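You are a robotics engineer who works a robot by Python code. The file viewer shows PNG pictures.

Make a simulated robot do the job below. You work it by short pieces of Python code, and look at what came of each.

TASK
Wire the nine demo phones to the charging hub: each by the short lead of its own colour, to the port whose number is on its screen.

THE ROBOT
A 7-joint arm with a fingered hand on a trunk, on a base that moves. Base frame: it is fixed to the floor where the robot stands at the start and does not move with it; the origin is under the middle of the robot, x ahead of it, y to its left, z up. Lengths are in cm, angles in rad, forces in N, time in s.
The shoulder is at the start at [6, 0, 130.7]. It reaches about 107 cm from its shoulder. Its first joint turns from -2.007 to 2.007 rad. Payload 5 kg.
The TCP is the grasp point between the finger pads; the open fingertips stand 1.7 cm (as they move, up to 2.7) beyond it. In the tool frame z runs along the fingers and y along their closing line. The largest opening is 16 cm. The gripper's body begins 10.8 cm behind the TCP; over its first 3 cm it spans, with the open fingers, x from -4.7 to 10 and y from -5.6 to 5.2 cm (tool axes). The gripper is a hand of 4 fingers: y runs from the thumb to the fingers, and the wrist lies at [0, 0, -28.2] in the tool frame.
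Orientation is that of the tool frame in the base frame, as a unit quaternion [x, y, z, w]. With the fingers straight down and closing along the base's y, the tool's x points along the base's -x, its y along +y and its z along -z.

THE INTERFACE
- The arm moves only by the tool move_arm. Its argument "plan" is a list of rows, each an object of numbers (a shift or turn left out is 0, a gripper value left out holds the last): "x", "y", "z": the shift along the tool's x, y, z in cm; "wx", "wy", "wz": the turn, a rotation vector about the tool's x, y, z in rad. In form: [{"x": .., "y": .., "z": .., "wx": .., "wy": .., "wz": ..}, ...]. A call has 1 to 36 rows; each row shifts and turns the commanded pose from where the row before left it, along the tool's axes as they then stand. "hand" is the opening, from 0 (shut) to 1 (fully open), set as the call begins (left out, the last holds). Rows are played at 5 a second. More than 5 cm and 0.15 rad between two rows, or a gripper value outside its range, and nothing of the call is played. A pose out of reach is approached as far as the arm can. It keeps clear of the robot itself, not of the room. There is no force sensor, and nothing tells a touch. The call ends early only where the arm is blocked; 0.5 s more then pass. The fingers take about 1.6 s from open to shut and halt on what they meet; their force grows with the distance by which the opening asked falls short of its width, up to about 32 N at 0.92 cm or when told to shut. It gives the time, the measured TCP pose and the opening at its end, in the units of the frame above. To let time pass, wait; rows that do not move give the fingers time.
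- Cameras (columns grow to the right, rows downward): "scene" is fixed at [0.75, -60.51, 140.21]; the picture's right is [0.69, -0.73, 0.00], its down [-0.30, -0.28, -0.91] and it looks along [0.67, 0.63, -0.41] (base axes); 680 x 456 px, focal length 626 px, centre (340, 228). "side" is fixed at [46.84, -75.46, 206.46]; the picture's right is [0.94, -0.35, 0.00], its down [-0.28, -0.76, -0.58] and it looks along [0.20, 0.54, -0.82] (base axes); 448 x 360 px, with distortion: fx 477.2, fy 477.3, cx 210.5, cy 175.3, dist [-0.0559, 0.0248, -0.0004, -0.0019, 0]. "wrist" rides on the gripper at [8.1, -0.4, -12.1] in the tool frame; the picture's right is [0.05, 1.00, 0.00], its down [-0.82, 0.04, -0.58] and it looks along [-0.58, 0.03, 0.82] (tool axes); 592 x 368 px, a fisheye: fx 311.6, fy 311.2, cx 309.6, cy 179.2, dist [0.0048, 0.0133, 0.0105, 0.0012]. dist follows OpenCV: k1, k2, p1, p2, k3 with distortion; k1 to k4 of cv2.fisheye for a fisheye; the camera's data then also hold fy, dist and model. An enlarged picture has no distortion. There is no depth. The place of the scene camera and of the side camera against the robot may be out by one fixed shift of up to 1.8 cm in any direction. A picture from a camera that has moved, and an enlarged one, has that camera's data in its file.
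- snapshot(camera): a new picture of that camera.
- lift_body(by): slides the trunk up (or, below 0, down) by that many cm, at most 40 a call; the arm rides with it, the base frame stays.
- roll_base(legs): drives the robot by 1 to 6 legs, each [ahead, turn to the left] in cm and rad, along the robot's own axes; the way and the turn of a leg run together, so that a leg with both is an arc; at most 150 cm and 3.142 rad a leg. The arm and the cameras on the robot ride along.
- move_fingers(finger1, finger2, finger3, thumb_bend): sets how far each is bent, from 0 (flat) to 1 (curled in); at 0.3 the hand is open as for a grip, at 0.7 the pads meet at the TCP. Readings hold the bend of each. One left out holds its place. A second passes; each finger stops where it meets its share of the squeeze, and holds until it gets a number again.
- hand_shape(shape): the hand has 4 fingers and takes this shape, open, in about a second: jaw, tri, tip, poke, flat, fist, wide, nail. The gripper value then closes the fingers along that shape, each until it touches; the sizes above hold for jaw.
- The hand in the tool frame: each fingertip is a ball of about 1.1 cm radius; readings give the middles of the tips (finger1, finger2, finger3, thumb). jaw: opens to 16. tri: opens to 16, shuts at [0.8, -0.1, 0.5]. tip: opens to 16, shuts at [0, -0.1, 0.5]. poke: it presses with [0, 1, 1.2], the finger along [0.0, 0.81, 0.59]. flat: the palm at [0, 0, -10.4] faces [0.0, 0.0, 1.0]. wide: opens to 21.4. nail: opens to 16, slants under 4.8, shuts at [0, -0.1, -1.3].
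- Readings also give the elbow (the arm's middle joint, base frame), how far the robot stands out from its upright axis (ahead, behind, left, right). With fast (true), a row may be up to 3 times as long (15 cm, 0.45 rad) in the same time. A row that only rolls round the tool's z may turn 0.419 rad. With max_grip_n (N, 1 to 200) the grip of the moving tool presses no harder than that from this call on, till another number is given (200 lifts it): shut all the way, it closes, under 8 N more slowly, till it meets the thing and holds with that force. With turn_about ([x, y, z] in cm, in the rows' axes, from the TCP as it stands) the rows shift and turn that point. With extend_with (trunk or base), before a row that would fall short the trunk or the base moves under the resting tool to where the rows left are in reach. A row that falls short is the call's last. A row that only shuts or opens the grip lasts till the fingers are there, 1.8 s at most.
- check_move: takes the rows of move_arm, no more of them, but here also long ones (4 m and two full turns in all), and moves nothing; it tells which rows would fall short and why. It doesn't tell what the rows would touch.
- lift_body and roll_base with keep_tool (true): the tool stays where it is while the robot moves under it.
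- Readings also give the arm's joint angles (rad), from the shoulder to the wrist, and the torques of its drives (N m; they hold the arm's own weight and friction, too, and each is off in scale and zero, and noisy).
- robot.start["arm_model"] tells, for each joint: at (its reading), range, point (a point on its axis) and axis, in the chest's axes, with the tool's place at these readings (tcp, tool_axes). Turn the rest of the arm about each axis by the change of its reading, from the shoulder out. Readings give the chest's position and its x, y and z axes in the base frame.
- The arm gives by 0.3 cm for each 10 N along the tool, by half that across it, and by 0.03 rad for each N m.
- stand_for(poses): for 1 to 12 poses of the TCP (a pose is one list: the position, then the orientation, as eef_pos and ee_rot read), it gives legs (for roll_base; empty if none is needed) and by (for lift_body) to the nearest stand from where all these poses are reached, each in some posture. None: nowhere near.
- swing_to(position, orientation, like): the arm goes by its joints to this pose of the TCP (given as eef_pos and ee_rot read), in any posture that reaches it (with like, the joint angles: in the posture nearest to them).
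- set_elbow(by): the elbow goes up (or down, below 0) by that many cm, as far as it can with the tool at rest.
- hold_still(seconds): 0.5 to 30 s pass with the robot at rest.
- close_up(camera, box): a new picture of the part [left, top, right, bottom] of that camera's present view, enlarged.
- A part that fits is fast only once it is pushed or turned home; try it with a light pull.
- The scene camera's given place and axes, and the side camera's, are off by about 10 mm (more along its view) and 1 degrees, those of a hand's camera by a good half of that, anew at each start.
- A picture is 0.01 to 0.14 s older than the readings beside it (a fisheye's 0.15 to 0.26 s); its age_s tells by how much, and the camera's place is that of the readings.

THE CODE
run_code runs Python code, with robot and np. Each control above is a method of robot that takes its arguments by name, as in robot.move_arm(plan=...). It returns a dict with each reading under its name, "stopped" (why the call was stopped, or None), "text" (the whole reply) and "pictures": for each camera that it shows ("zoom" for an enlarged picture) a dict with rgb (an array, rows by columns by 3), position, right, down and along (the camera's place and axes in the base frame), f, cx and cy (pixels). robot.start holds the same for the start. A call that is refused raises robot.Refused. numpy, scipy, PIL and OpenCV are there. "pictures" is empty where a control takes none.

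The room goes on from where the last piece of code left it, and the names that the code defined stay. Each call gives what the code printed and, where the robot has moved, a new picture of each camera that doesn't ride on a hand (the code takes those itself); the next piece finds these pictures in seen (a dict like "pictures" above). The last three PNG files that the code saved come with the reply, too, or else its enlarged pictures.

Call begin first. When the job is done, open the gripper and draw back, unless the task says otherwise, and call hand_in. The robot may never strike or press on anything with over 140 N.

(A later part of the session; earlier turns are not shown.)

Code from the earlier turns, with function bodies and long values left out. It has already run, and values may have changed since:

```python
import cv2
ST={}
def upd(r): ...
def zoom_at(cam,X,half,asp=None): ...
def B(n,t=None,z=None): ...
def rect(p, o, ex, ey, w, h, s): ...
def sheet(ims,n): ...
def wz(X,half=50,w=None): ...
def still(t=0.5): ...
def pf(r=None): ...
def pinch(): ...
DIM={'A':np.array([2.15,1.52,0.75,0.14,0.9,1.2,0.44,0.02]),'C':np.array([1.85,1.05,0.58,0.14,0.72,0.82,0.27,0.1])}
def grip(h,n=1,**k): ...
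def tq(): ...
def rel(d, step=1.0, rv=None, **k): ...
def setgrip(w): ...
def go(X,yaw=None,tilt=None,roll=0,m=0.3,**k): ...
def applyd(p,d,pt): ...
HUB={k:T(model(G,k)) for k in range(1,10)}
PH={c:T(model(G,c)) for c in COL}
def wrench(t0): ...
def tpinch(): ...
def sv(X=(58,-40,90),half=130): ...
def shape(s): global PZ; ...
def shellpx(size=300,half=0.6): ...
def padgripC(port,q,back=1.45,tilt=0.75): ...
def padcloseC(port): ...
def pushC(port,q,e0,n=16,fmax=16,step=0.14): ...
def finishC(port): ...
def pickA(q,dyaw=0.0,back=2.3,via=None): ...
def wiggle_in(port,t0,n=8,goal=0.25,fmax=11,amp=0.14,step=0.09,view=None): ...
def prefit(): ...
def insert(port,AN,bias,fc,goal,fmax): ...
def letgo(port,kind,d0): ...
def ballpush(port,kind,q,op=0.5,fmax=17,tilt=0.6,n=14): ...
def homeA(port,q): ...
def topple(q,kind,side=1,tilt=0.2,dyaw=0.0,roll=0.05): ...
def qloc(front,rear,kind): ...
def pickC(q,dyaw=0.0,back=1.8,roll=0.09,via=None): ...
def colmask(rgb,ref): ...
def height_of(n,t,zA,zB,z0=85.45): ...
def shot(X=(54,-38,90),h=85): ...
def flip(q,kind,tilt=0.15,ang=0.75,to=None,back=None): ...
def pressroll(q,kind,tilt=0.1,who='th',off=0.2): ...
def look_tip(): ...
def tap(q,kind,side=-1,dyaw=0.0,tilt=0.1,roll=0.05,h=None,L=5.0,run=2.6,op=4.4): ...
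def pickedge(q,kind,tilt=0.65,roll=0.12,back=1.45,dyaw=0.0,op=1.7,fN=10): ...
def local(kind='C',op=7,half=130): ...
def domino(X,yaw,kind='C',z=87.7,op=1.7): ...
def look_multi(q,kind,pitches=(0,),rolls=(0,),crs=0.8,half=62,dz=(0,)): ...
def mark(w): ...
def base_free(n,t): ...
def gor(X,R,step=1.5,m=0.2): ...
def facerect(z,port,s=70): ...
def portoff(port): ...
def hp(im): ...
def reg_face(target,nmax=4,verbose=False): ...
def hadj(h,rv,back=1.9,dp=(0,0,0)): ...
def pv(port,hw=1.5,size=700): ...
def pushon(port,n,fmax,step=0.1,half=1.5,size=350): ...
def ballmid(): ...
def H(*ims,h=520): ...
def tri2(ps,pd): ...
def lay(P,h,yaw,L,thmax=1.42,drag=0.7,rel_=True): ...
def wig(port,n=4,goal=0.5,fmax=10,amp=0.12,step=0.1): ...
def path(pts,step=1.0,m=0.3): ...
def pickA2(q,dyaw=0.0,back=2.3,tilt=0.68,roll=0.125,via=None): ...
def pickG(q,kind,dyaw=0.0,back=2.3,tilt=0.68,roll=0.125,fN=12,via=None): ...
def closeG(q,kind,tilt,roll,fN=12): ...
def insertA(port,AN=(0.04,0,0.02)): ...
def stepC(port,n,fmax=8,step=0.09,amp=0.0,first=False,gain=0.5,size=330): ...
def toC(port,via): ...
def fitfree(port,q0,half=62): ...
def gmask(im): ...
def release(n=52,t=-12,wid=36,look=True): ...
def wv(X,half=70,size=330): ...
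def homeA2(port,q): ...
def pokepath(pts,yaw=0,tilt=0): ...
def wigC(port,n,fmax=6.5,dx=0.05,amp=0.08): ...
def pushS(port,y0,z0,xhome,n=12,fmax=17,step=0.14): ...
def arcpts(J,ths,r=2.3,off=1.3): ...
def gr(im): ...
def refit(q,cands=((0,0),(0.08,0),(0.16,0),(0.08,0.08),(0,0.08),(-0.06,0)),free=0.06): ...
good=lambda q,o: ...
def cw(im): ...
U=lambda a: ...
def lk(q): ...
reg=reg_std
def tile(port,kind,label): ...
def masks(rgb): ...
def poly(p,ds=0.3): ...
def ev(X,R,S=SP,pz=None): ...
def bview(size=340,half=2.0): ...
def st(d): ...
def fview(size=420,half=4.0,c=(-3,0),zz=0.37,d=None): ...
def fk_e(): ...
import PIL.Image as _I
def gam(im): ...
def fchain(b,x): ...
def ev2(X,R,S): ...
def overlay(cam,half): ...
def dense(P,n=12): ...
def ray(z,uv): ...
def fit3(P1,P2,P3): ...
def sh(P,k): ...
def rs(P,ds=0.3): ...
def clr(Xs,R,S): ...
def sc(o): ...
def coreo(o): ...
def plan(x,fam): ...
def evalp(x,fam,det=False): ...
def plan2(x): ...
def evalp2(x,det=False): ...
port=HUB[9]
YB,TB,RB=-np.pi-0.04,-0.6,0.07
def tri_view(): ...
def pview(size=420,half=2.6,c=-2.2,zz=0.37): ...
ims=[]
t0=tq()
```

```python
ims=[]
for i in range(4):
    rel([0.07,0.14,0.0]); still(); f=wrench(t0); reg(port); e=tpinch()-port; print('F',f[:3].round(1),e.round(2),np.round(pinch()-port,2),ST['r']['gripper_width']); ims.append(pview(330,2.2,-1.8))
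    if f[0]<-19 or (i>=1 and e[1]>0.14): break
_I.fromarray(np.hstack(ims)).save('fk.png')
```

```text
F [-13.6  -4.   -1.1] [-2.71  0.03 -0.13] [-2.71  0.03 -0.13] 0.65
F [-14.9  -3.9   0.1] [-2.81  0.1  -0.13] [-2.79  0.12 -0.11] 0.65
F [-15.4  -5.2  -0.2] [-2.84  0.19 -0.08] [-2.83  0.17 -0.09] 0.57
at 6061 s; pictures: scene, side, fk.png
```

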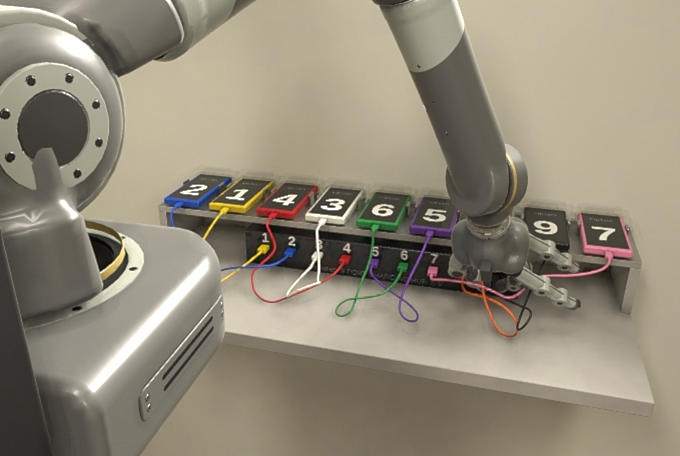

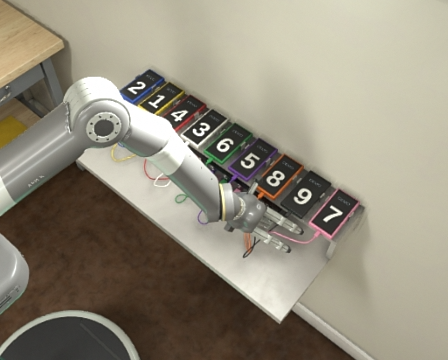

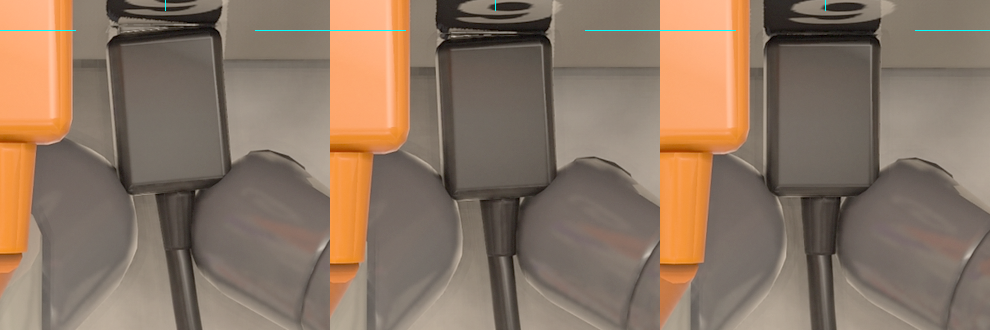

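```python
ims=[]
for i in range(8):
    f=wrench(t0); e=tpinch()-port
    dt=np.clip(-0.2*abs(min(f[1],0))/max(abs(f[0]),3)-0.3*(e[1]-0.15),-0.12,0.04)
    rel([-0.2,dt,0.0]); still(); f=wrench(t0); reg(port); e=tpinch()-port; print('F',f[:3].round(1),e.round(2),np.round(pinch()-port,2),round(dt,2)); ims.append(pview(330,2.2,-1.8))
    if f[0]>-0.5 and i>=5: break
while len(ims)%4: ims.append(ims[-1]*0)
_I.fromarray(np.vstack([np.hstack(ims[i:i+4]) for i in range(0,len(ims),4)])).save('fk.png')
```

```text
F [-13.9  -2.6   1.1] [-2.87  0.18 -0.04] [-2.86  0.16 -0.05] -0.08
F [-9.6 -3.1  1.2] [-2.73  0.25 -0.  ] [-2.73  0.25 -0.  ] -0.05
F [-6.7 -4.2 -0.3] [-2.76  0.27  0.03] [-2.76  0.27  0.03] -0.09
F [-4.  -2.3  0.7] [-2.9   0.1  -0.07] [-2.9   0.1  -0.07] -0.12
F [-2.7 -1.5  0.5] [-3.06  0.19  0.04] [-2.99  0.13  0.02] -0.1
F [-2.3  0.2  1.3] [-3.    0.28  0.06] [-3.    0.28  0.06] -0.11
F [-0.6  0.7  0.3] [-3.52  0.25 -0.13] [-3.52  0.25 -0.13] -0.04
F [-0.1  0.3  0.7] [-3.57  0.16 -0.13] [-3.53  0.22 -0.08] -0.03
at 6070 s; pictures: scene, side, fk.png
```

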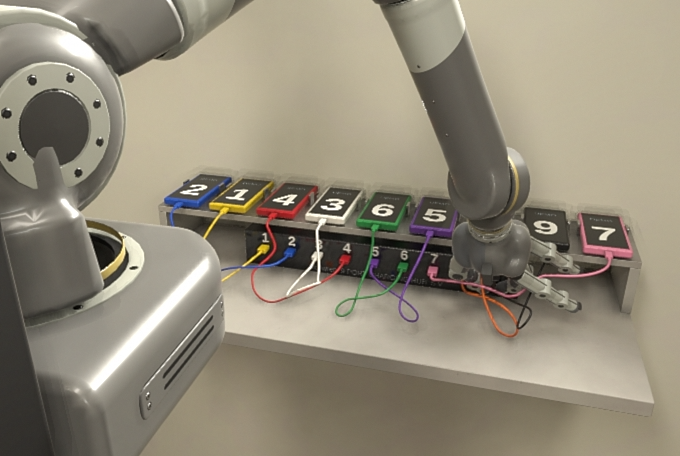

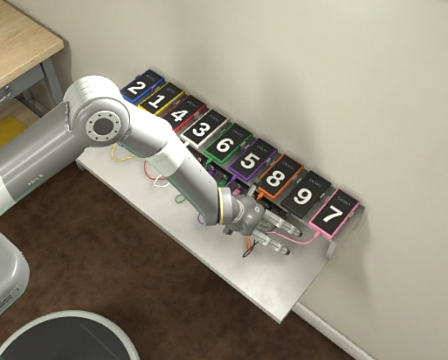

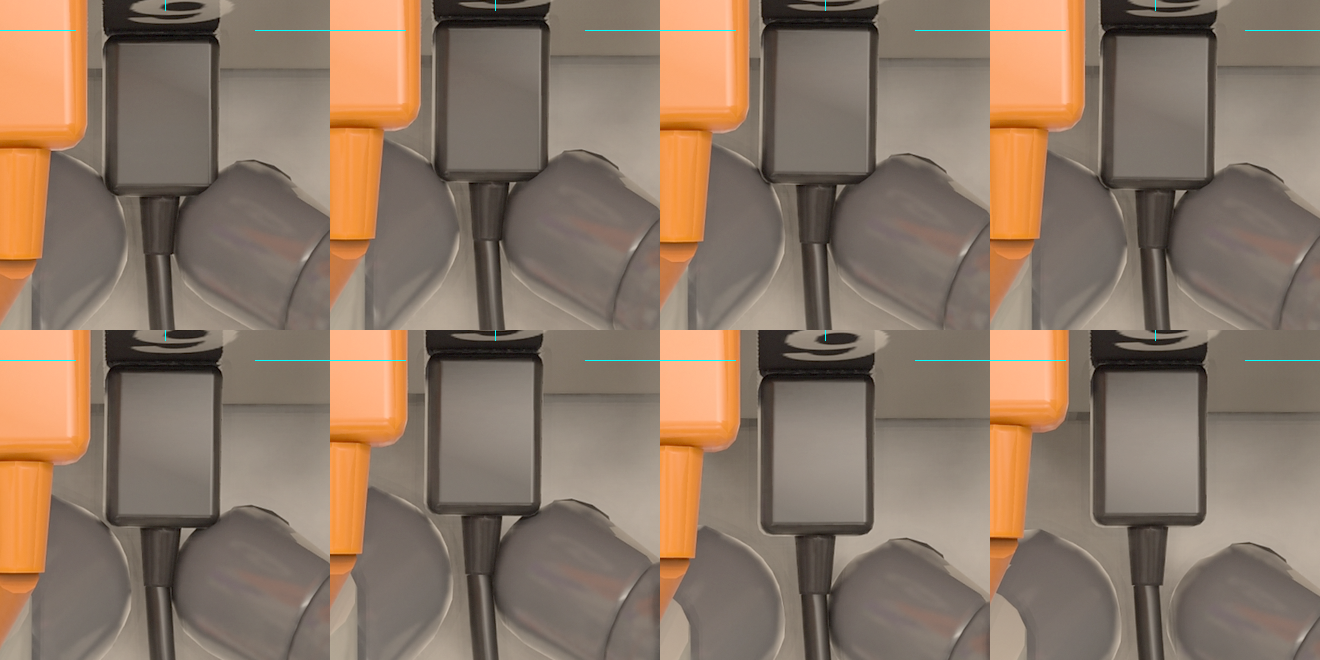

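```python
rel([-0.15,-0.05,0]); setgrip(1.9); still(); pf(); ims=[pview(400,2.6,-2.2)]
for p_ in [[-3.9,0.15,0.9],[-4.0,0.6,1.6],[-4.15,1.4,2.15]]:
    go(port+np.array(p_),YB,TB,RB,step=0.4,m=None); still(); ims.append(gam(wz(port+[-4.0,0,2.5],125)['rgb'])); print(np.round(pinch()-port,2),np.round(wrench(t0),1))
_I.fromarray(H(*ims,h=400)).save('fk.png'); _I.fromarray(sv((62,-57,92),60)).save('sv.png')
```

```text
tip 1.78 [0.02, 0.65, 0.02, 0.66] [[2.95, 12.43, -1.52], [-0.01, 2.0, 0.71], [-3.04, 12.29, -1.28], [0.04, -2.24, 0.34]]
[-3.81  0.1   1.11] [-0.8  1.2  1.6 -0.2  0.1 -0.2]
[-4.13  0.58  1.32] [-1.3  0.9  1.7 -0.2 -0.1 -0.1]
[-4.04  1.36  2.21] [-2.   1.5  2.9 -0.4 -0.1 -0.3]
at 6076 s; pictures: scene, side, fk.png, sv.png
```

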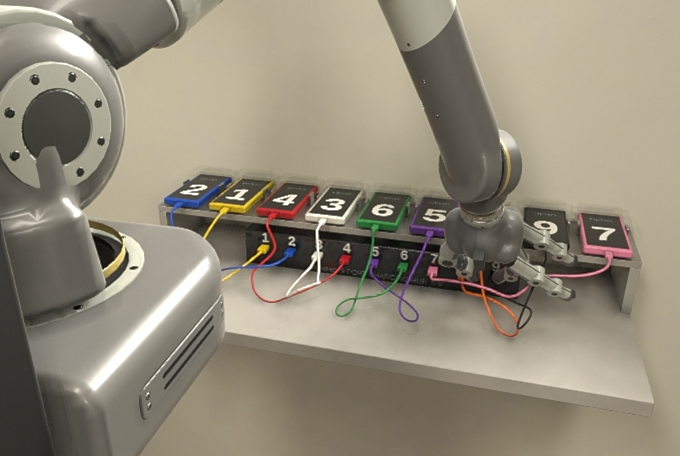

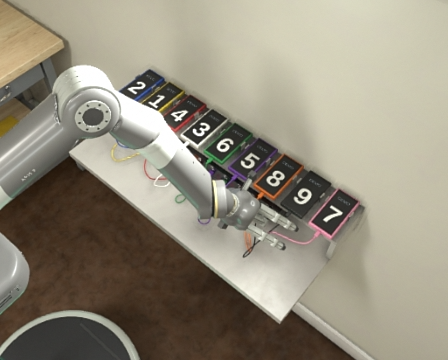

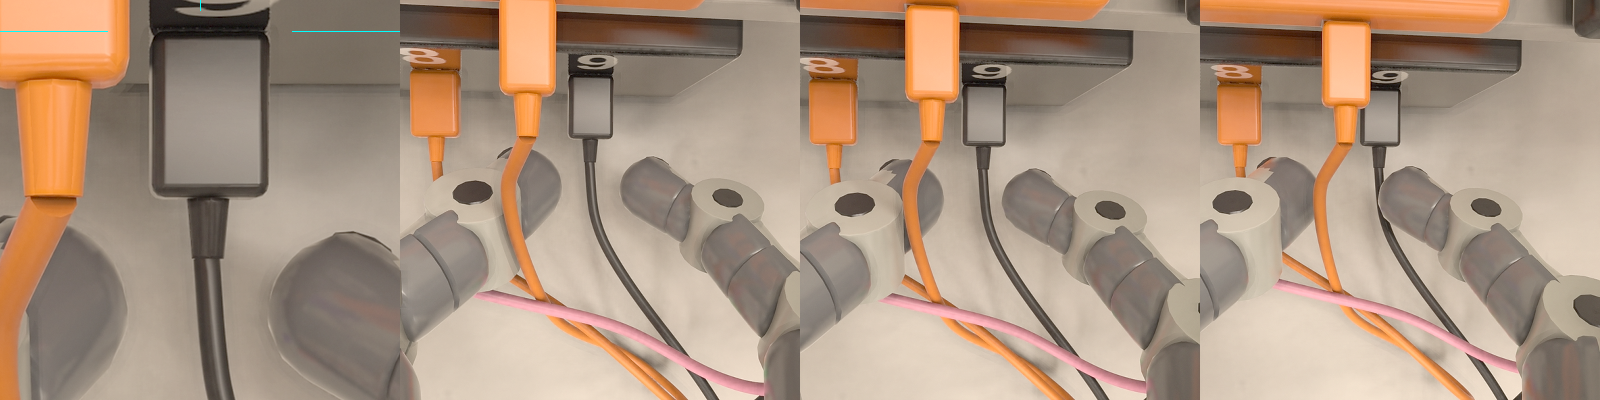

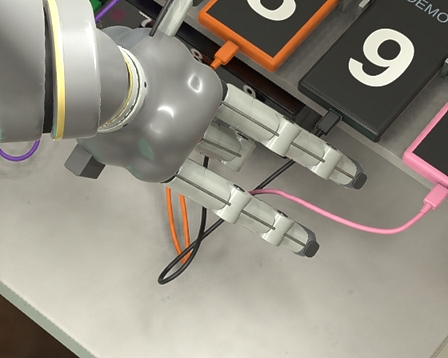

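```python
ims=[]
for p_ in [[-4.5,2.0,3.0],[-4.9,2.05,4.8],[-5.4,2.1,7.5],[-6.2,2.1,13]]:
    go(port+np.array(p_),YB,TB,RB,step=0.7 if p_[2]<10 else 1.5,m=None); still(); ims.append(gam(wz(port+[-4.0,0,2.5],125)['rgb'])); print(np.round(pinch()-port,2))
_I.fromarray(H(*ims,h=400)).save('fk.png')
```

```text
[-4.53  2.01  3.01]
[-4.94  2.06  4.8 ]
[-5.45  2.17  7.51]
[-6.17  2.02 12.8 ]
at 6083 s; pictures: scene, side, fk.png
```

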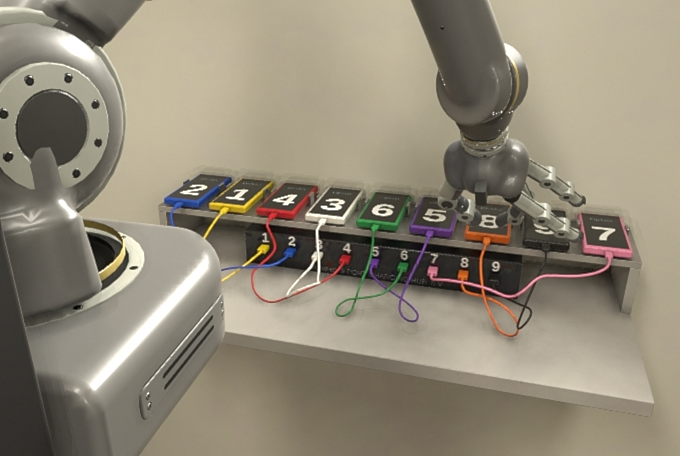

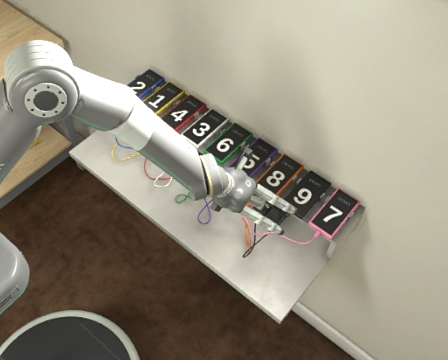

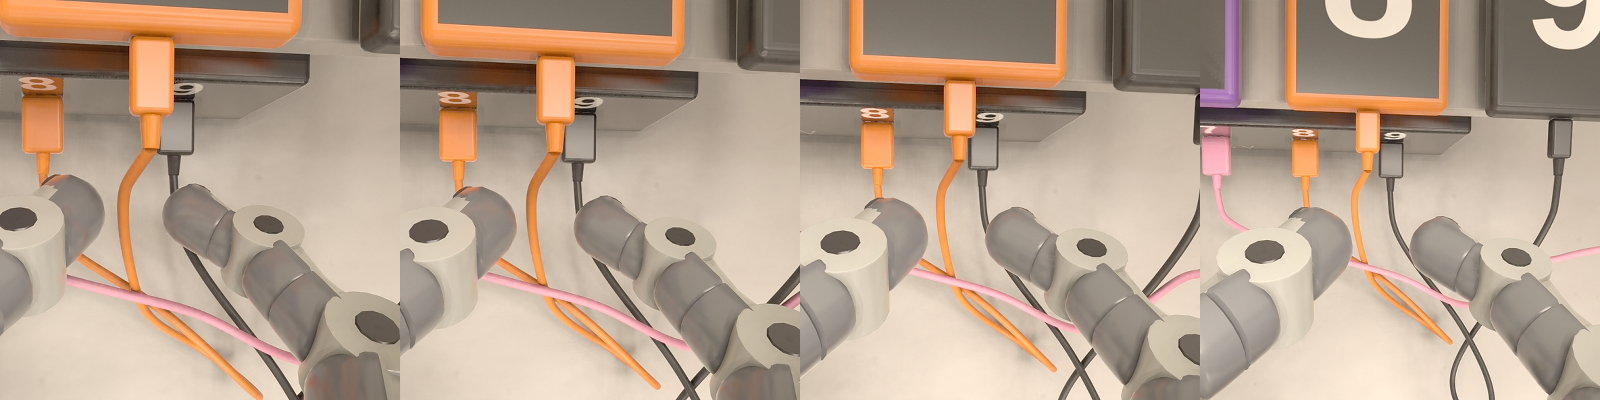

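```python
setgrip(9)
def tile2(P,kind,label):
    z=applyd(wz(P+[-1,0,0],34 if kind=='C' else 26),ST['d'],ST['p']); im=np.ascontiguousarray(gam(rect(z,P+[-1.1,0,DIM[kind][6]/2],[0,-1,0],[-1,0,0],3.0,3.8,80)))
    cv2.putText(im,label,(4,296),cv2.FONT_HERSHEY_SIMPLEX,0.6,(0,255,0),2); return im
tiles=[]
for t_,hs,ps in ((-68,[],['pink']),(-60,[],['black']),(-56,[9],[]),(-50,[8],['orange']),(-45,[7],[]),(-40,[6],['purple'])):
    go([62.5,t_,103.5],-np.pi,-0.55,0,step=2.5,m=0.5); still(); reg(np.array([69.2,t_,90]))
    for h in hs: tiles.append(tile2(HUB[h],'A','hub %d'%h))
    for k in ps: tiles.append(tile2(PH[k],'C',k))
_I.fromarray(np.vstack([np.hstack(tiles[:4]),np.hstack(tiles[4:])])).save('fk.png')
```

```text
at 6093 s; pictures: scene, side, fk.png
```

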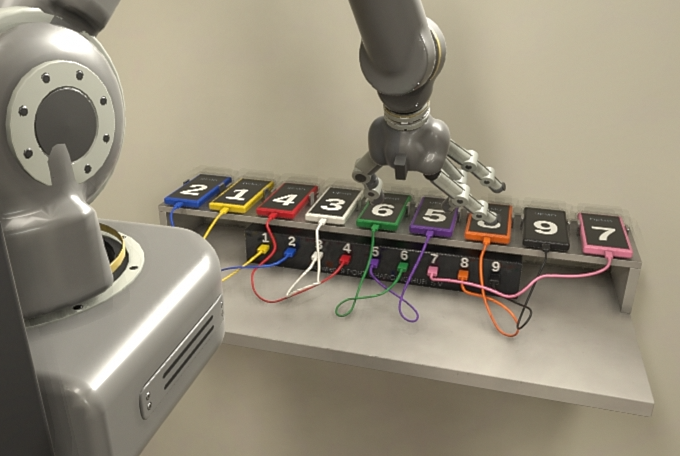

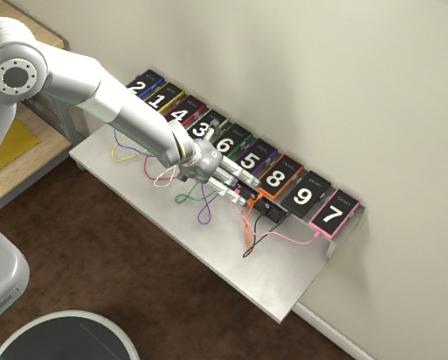

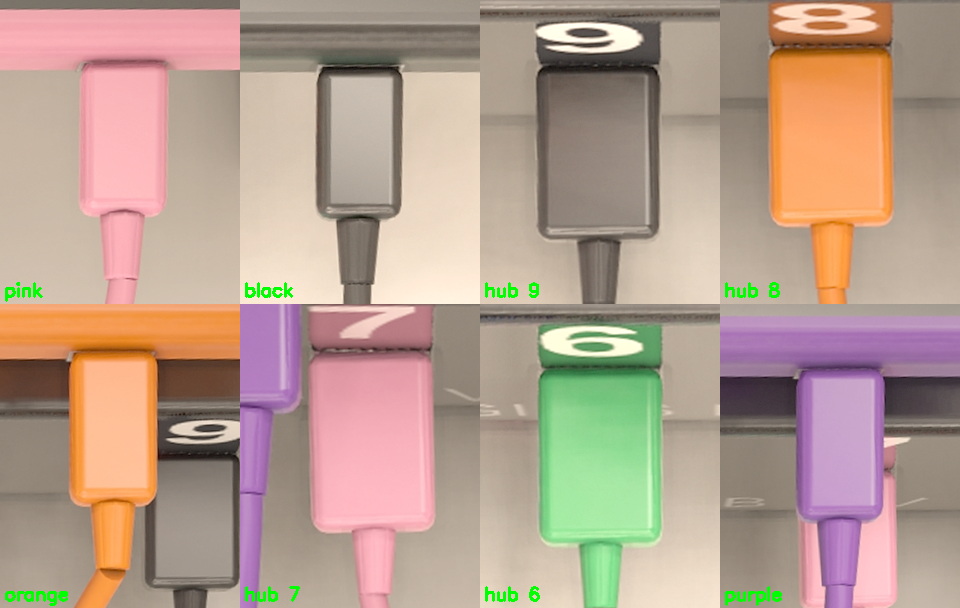

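```python
print({k:round(float(v[1]),1) for k,v in PH.items()},{k:round(float(v[1]),1) for k,v in HUB.items()})
tiles=[]
try:
    for t_,hs,ps in ((-35.5,[],['green']),(-29,[5,4],[]),(-22,[],['white']),(-19,[3,2],[]),(-14,[],['red']),(-9.5,[1],[]),(-4.5,[],['yellow']),(3,[],['blue'])):
        go([62.5,t_,104],-np.pi,-0.55,0,step=2.5,m=0.5); still(); reg(np.array([69.2,t_,90]))
        for h in hs: tiles.append(tile2(HUB[h],'A','hub %d'%h))
        for k in ps: tiles.append(tile2(PH[k],'C',k))
except RuntimeError as e: print(e)
while len(tiles)<10: tiles.append(tiles[0]*0)
_I.fromarray(np.vstack([np.hstack(tiles[:5]),np.hstack(tiles[5:])])).save('fk.png')
```

```text
{'blue': 4.6, 'yellow': -4.8, 'red': -14.2, 'white': -23.6, 'green': -32.9, 'purple': -42.3, 'orange': -51.7, 'black': -61.1, 'pink': -70.5} {1: -12.2, 2: -17.4, 3: -22.6, 4: -27.8, 5: -32.9, 6: -38.1, 7: -43.3, 8: -48.5, 9: -53.7}
at 6105 s; pictures: scene, side, fk.png
```

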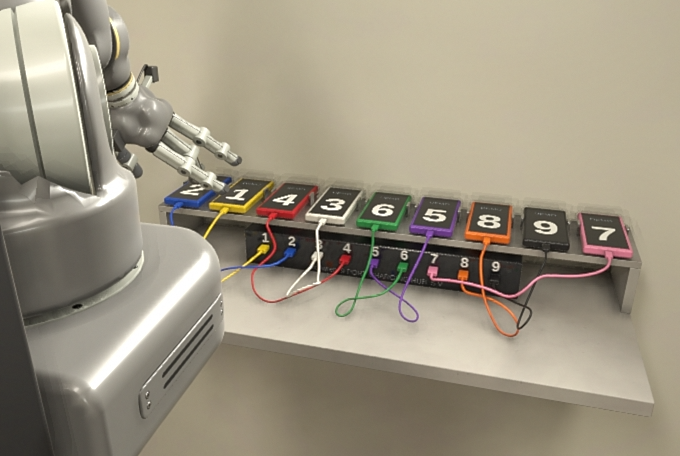

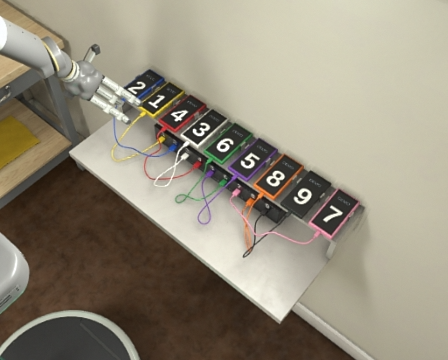

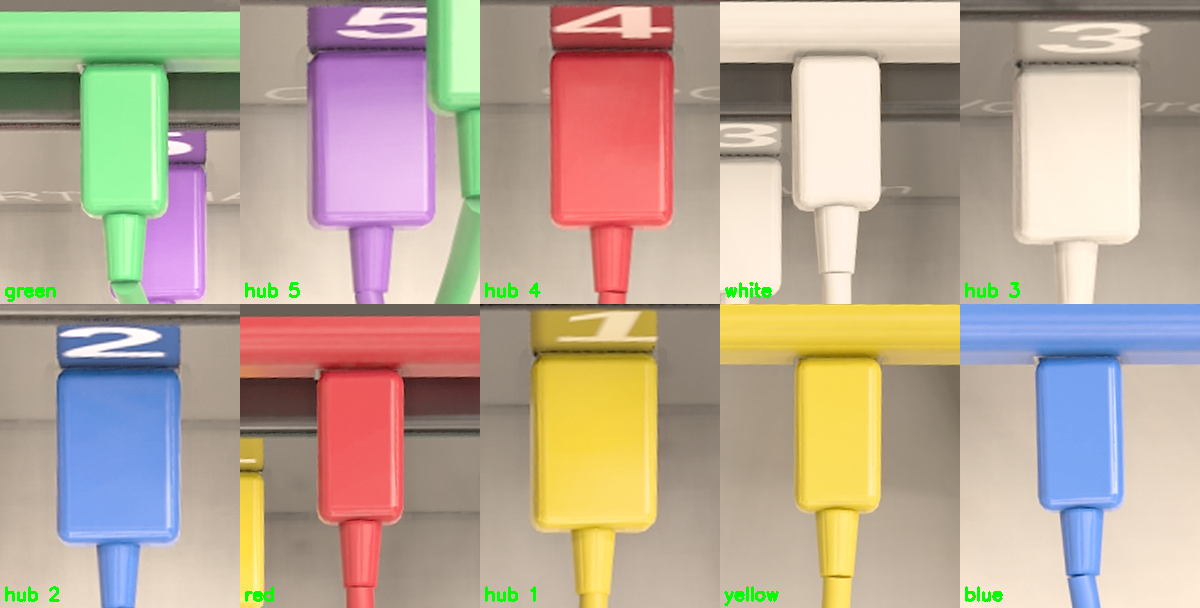

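```python
go([60,0,112],-np.pi,-0.4,0,step=2.5,m=0.5); go([55,-35,118],-np.pi,-0.2,0,step=3,m=0.5); go([44,-45,122],-np.pi,0,0,step=3,m=0.5)
shape('jaw'); grip(1.0,n=3,max_grip_n=200); upd(robot.hold_still(seconds=5)); print(ST['r']['gripper_width'],np.round(pinch(),1))
_I.fromarray(zoom_at('scene',B([66,-40,92]),255)['rgb']).resize((1360,912),_I.LANCZOS).save('final.png')
```

```text
jaw 15.98 [0.29, 0.3, 0.3, 0.3] [[2.95, 9.04, 0.55], [0.05, 9.06, 0.71], [-3.05, 9.14, 0.58], [0.04, -9.22, 0.37]]
15.98 [ 44.  -45.2 123.8]
at 6120 s; pictures: scene, side, final.png
```

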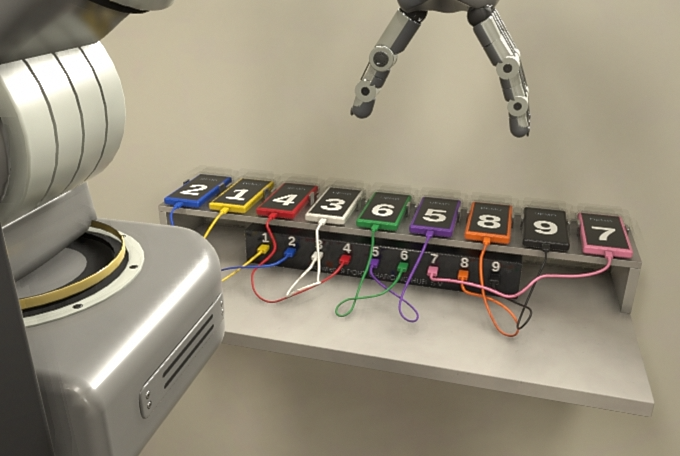

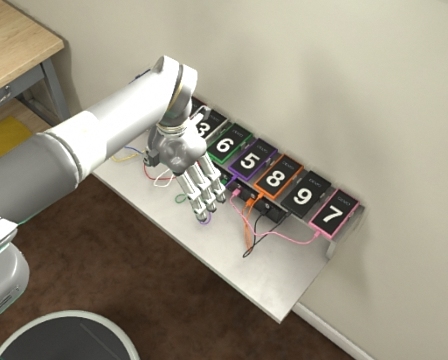

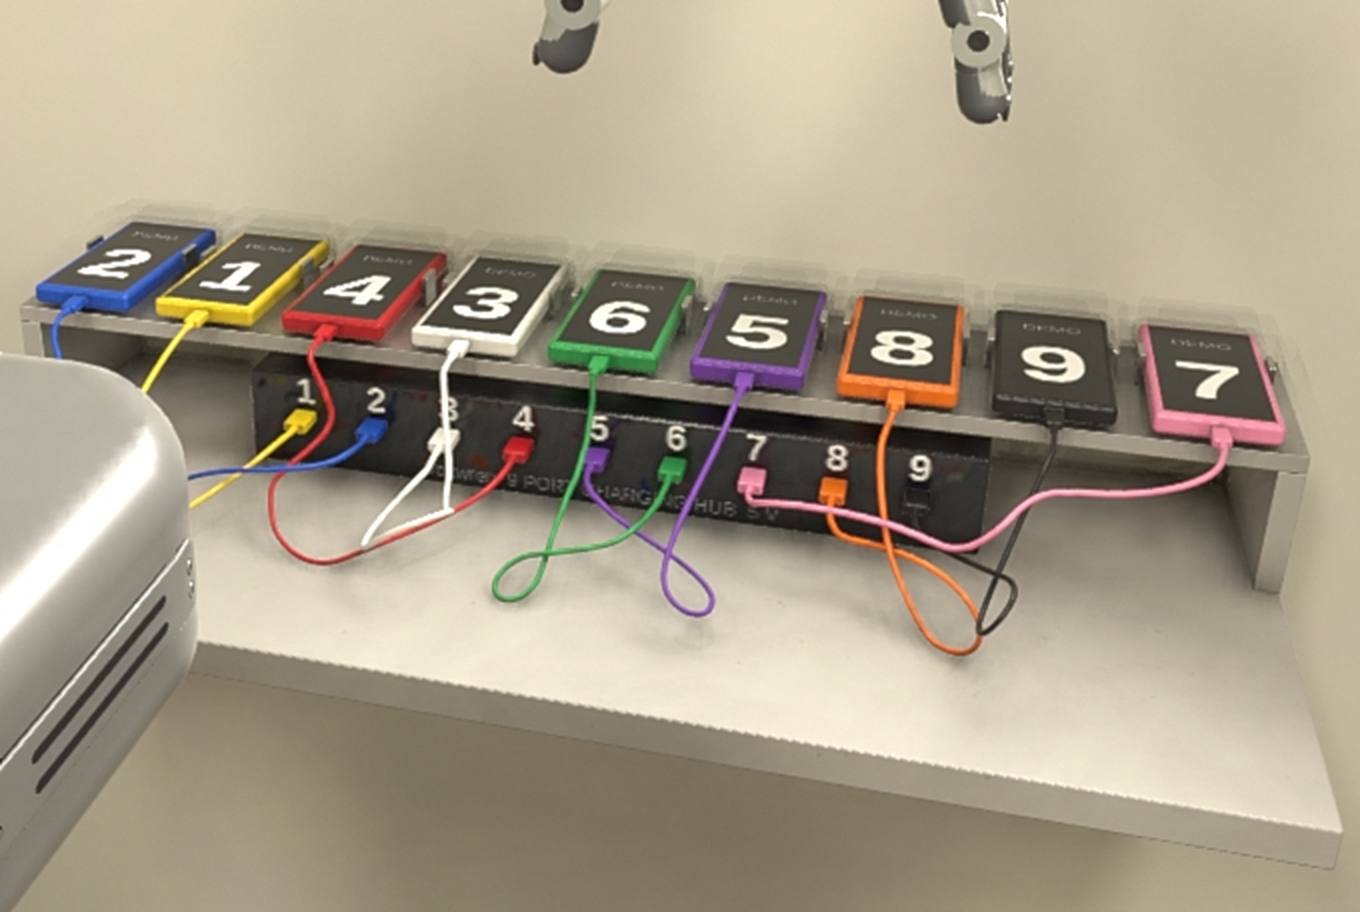

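Request:
hand_in()

```text
Handed in.
```

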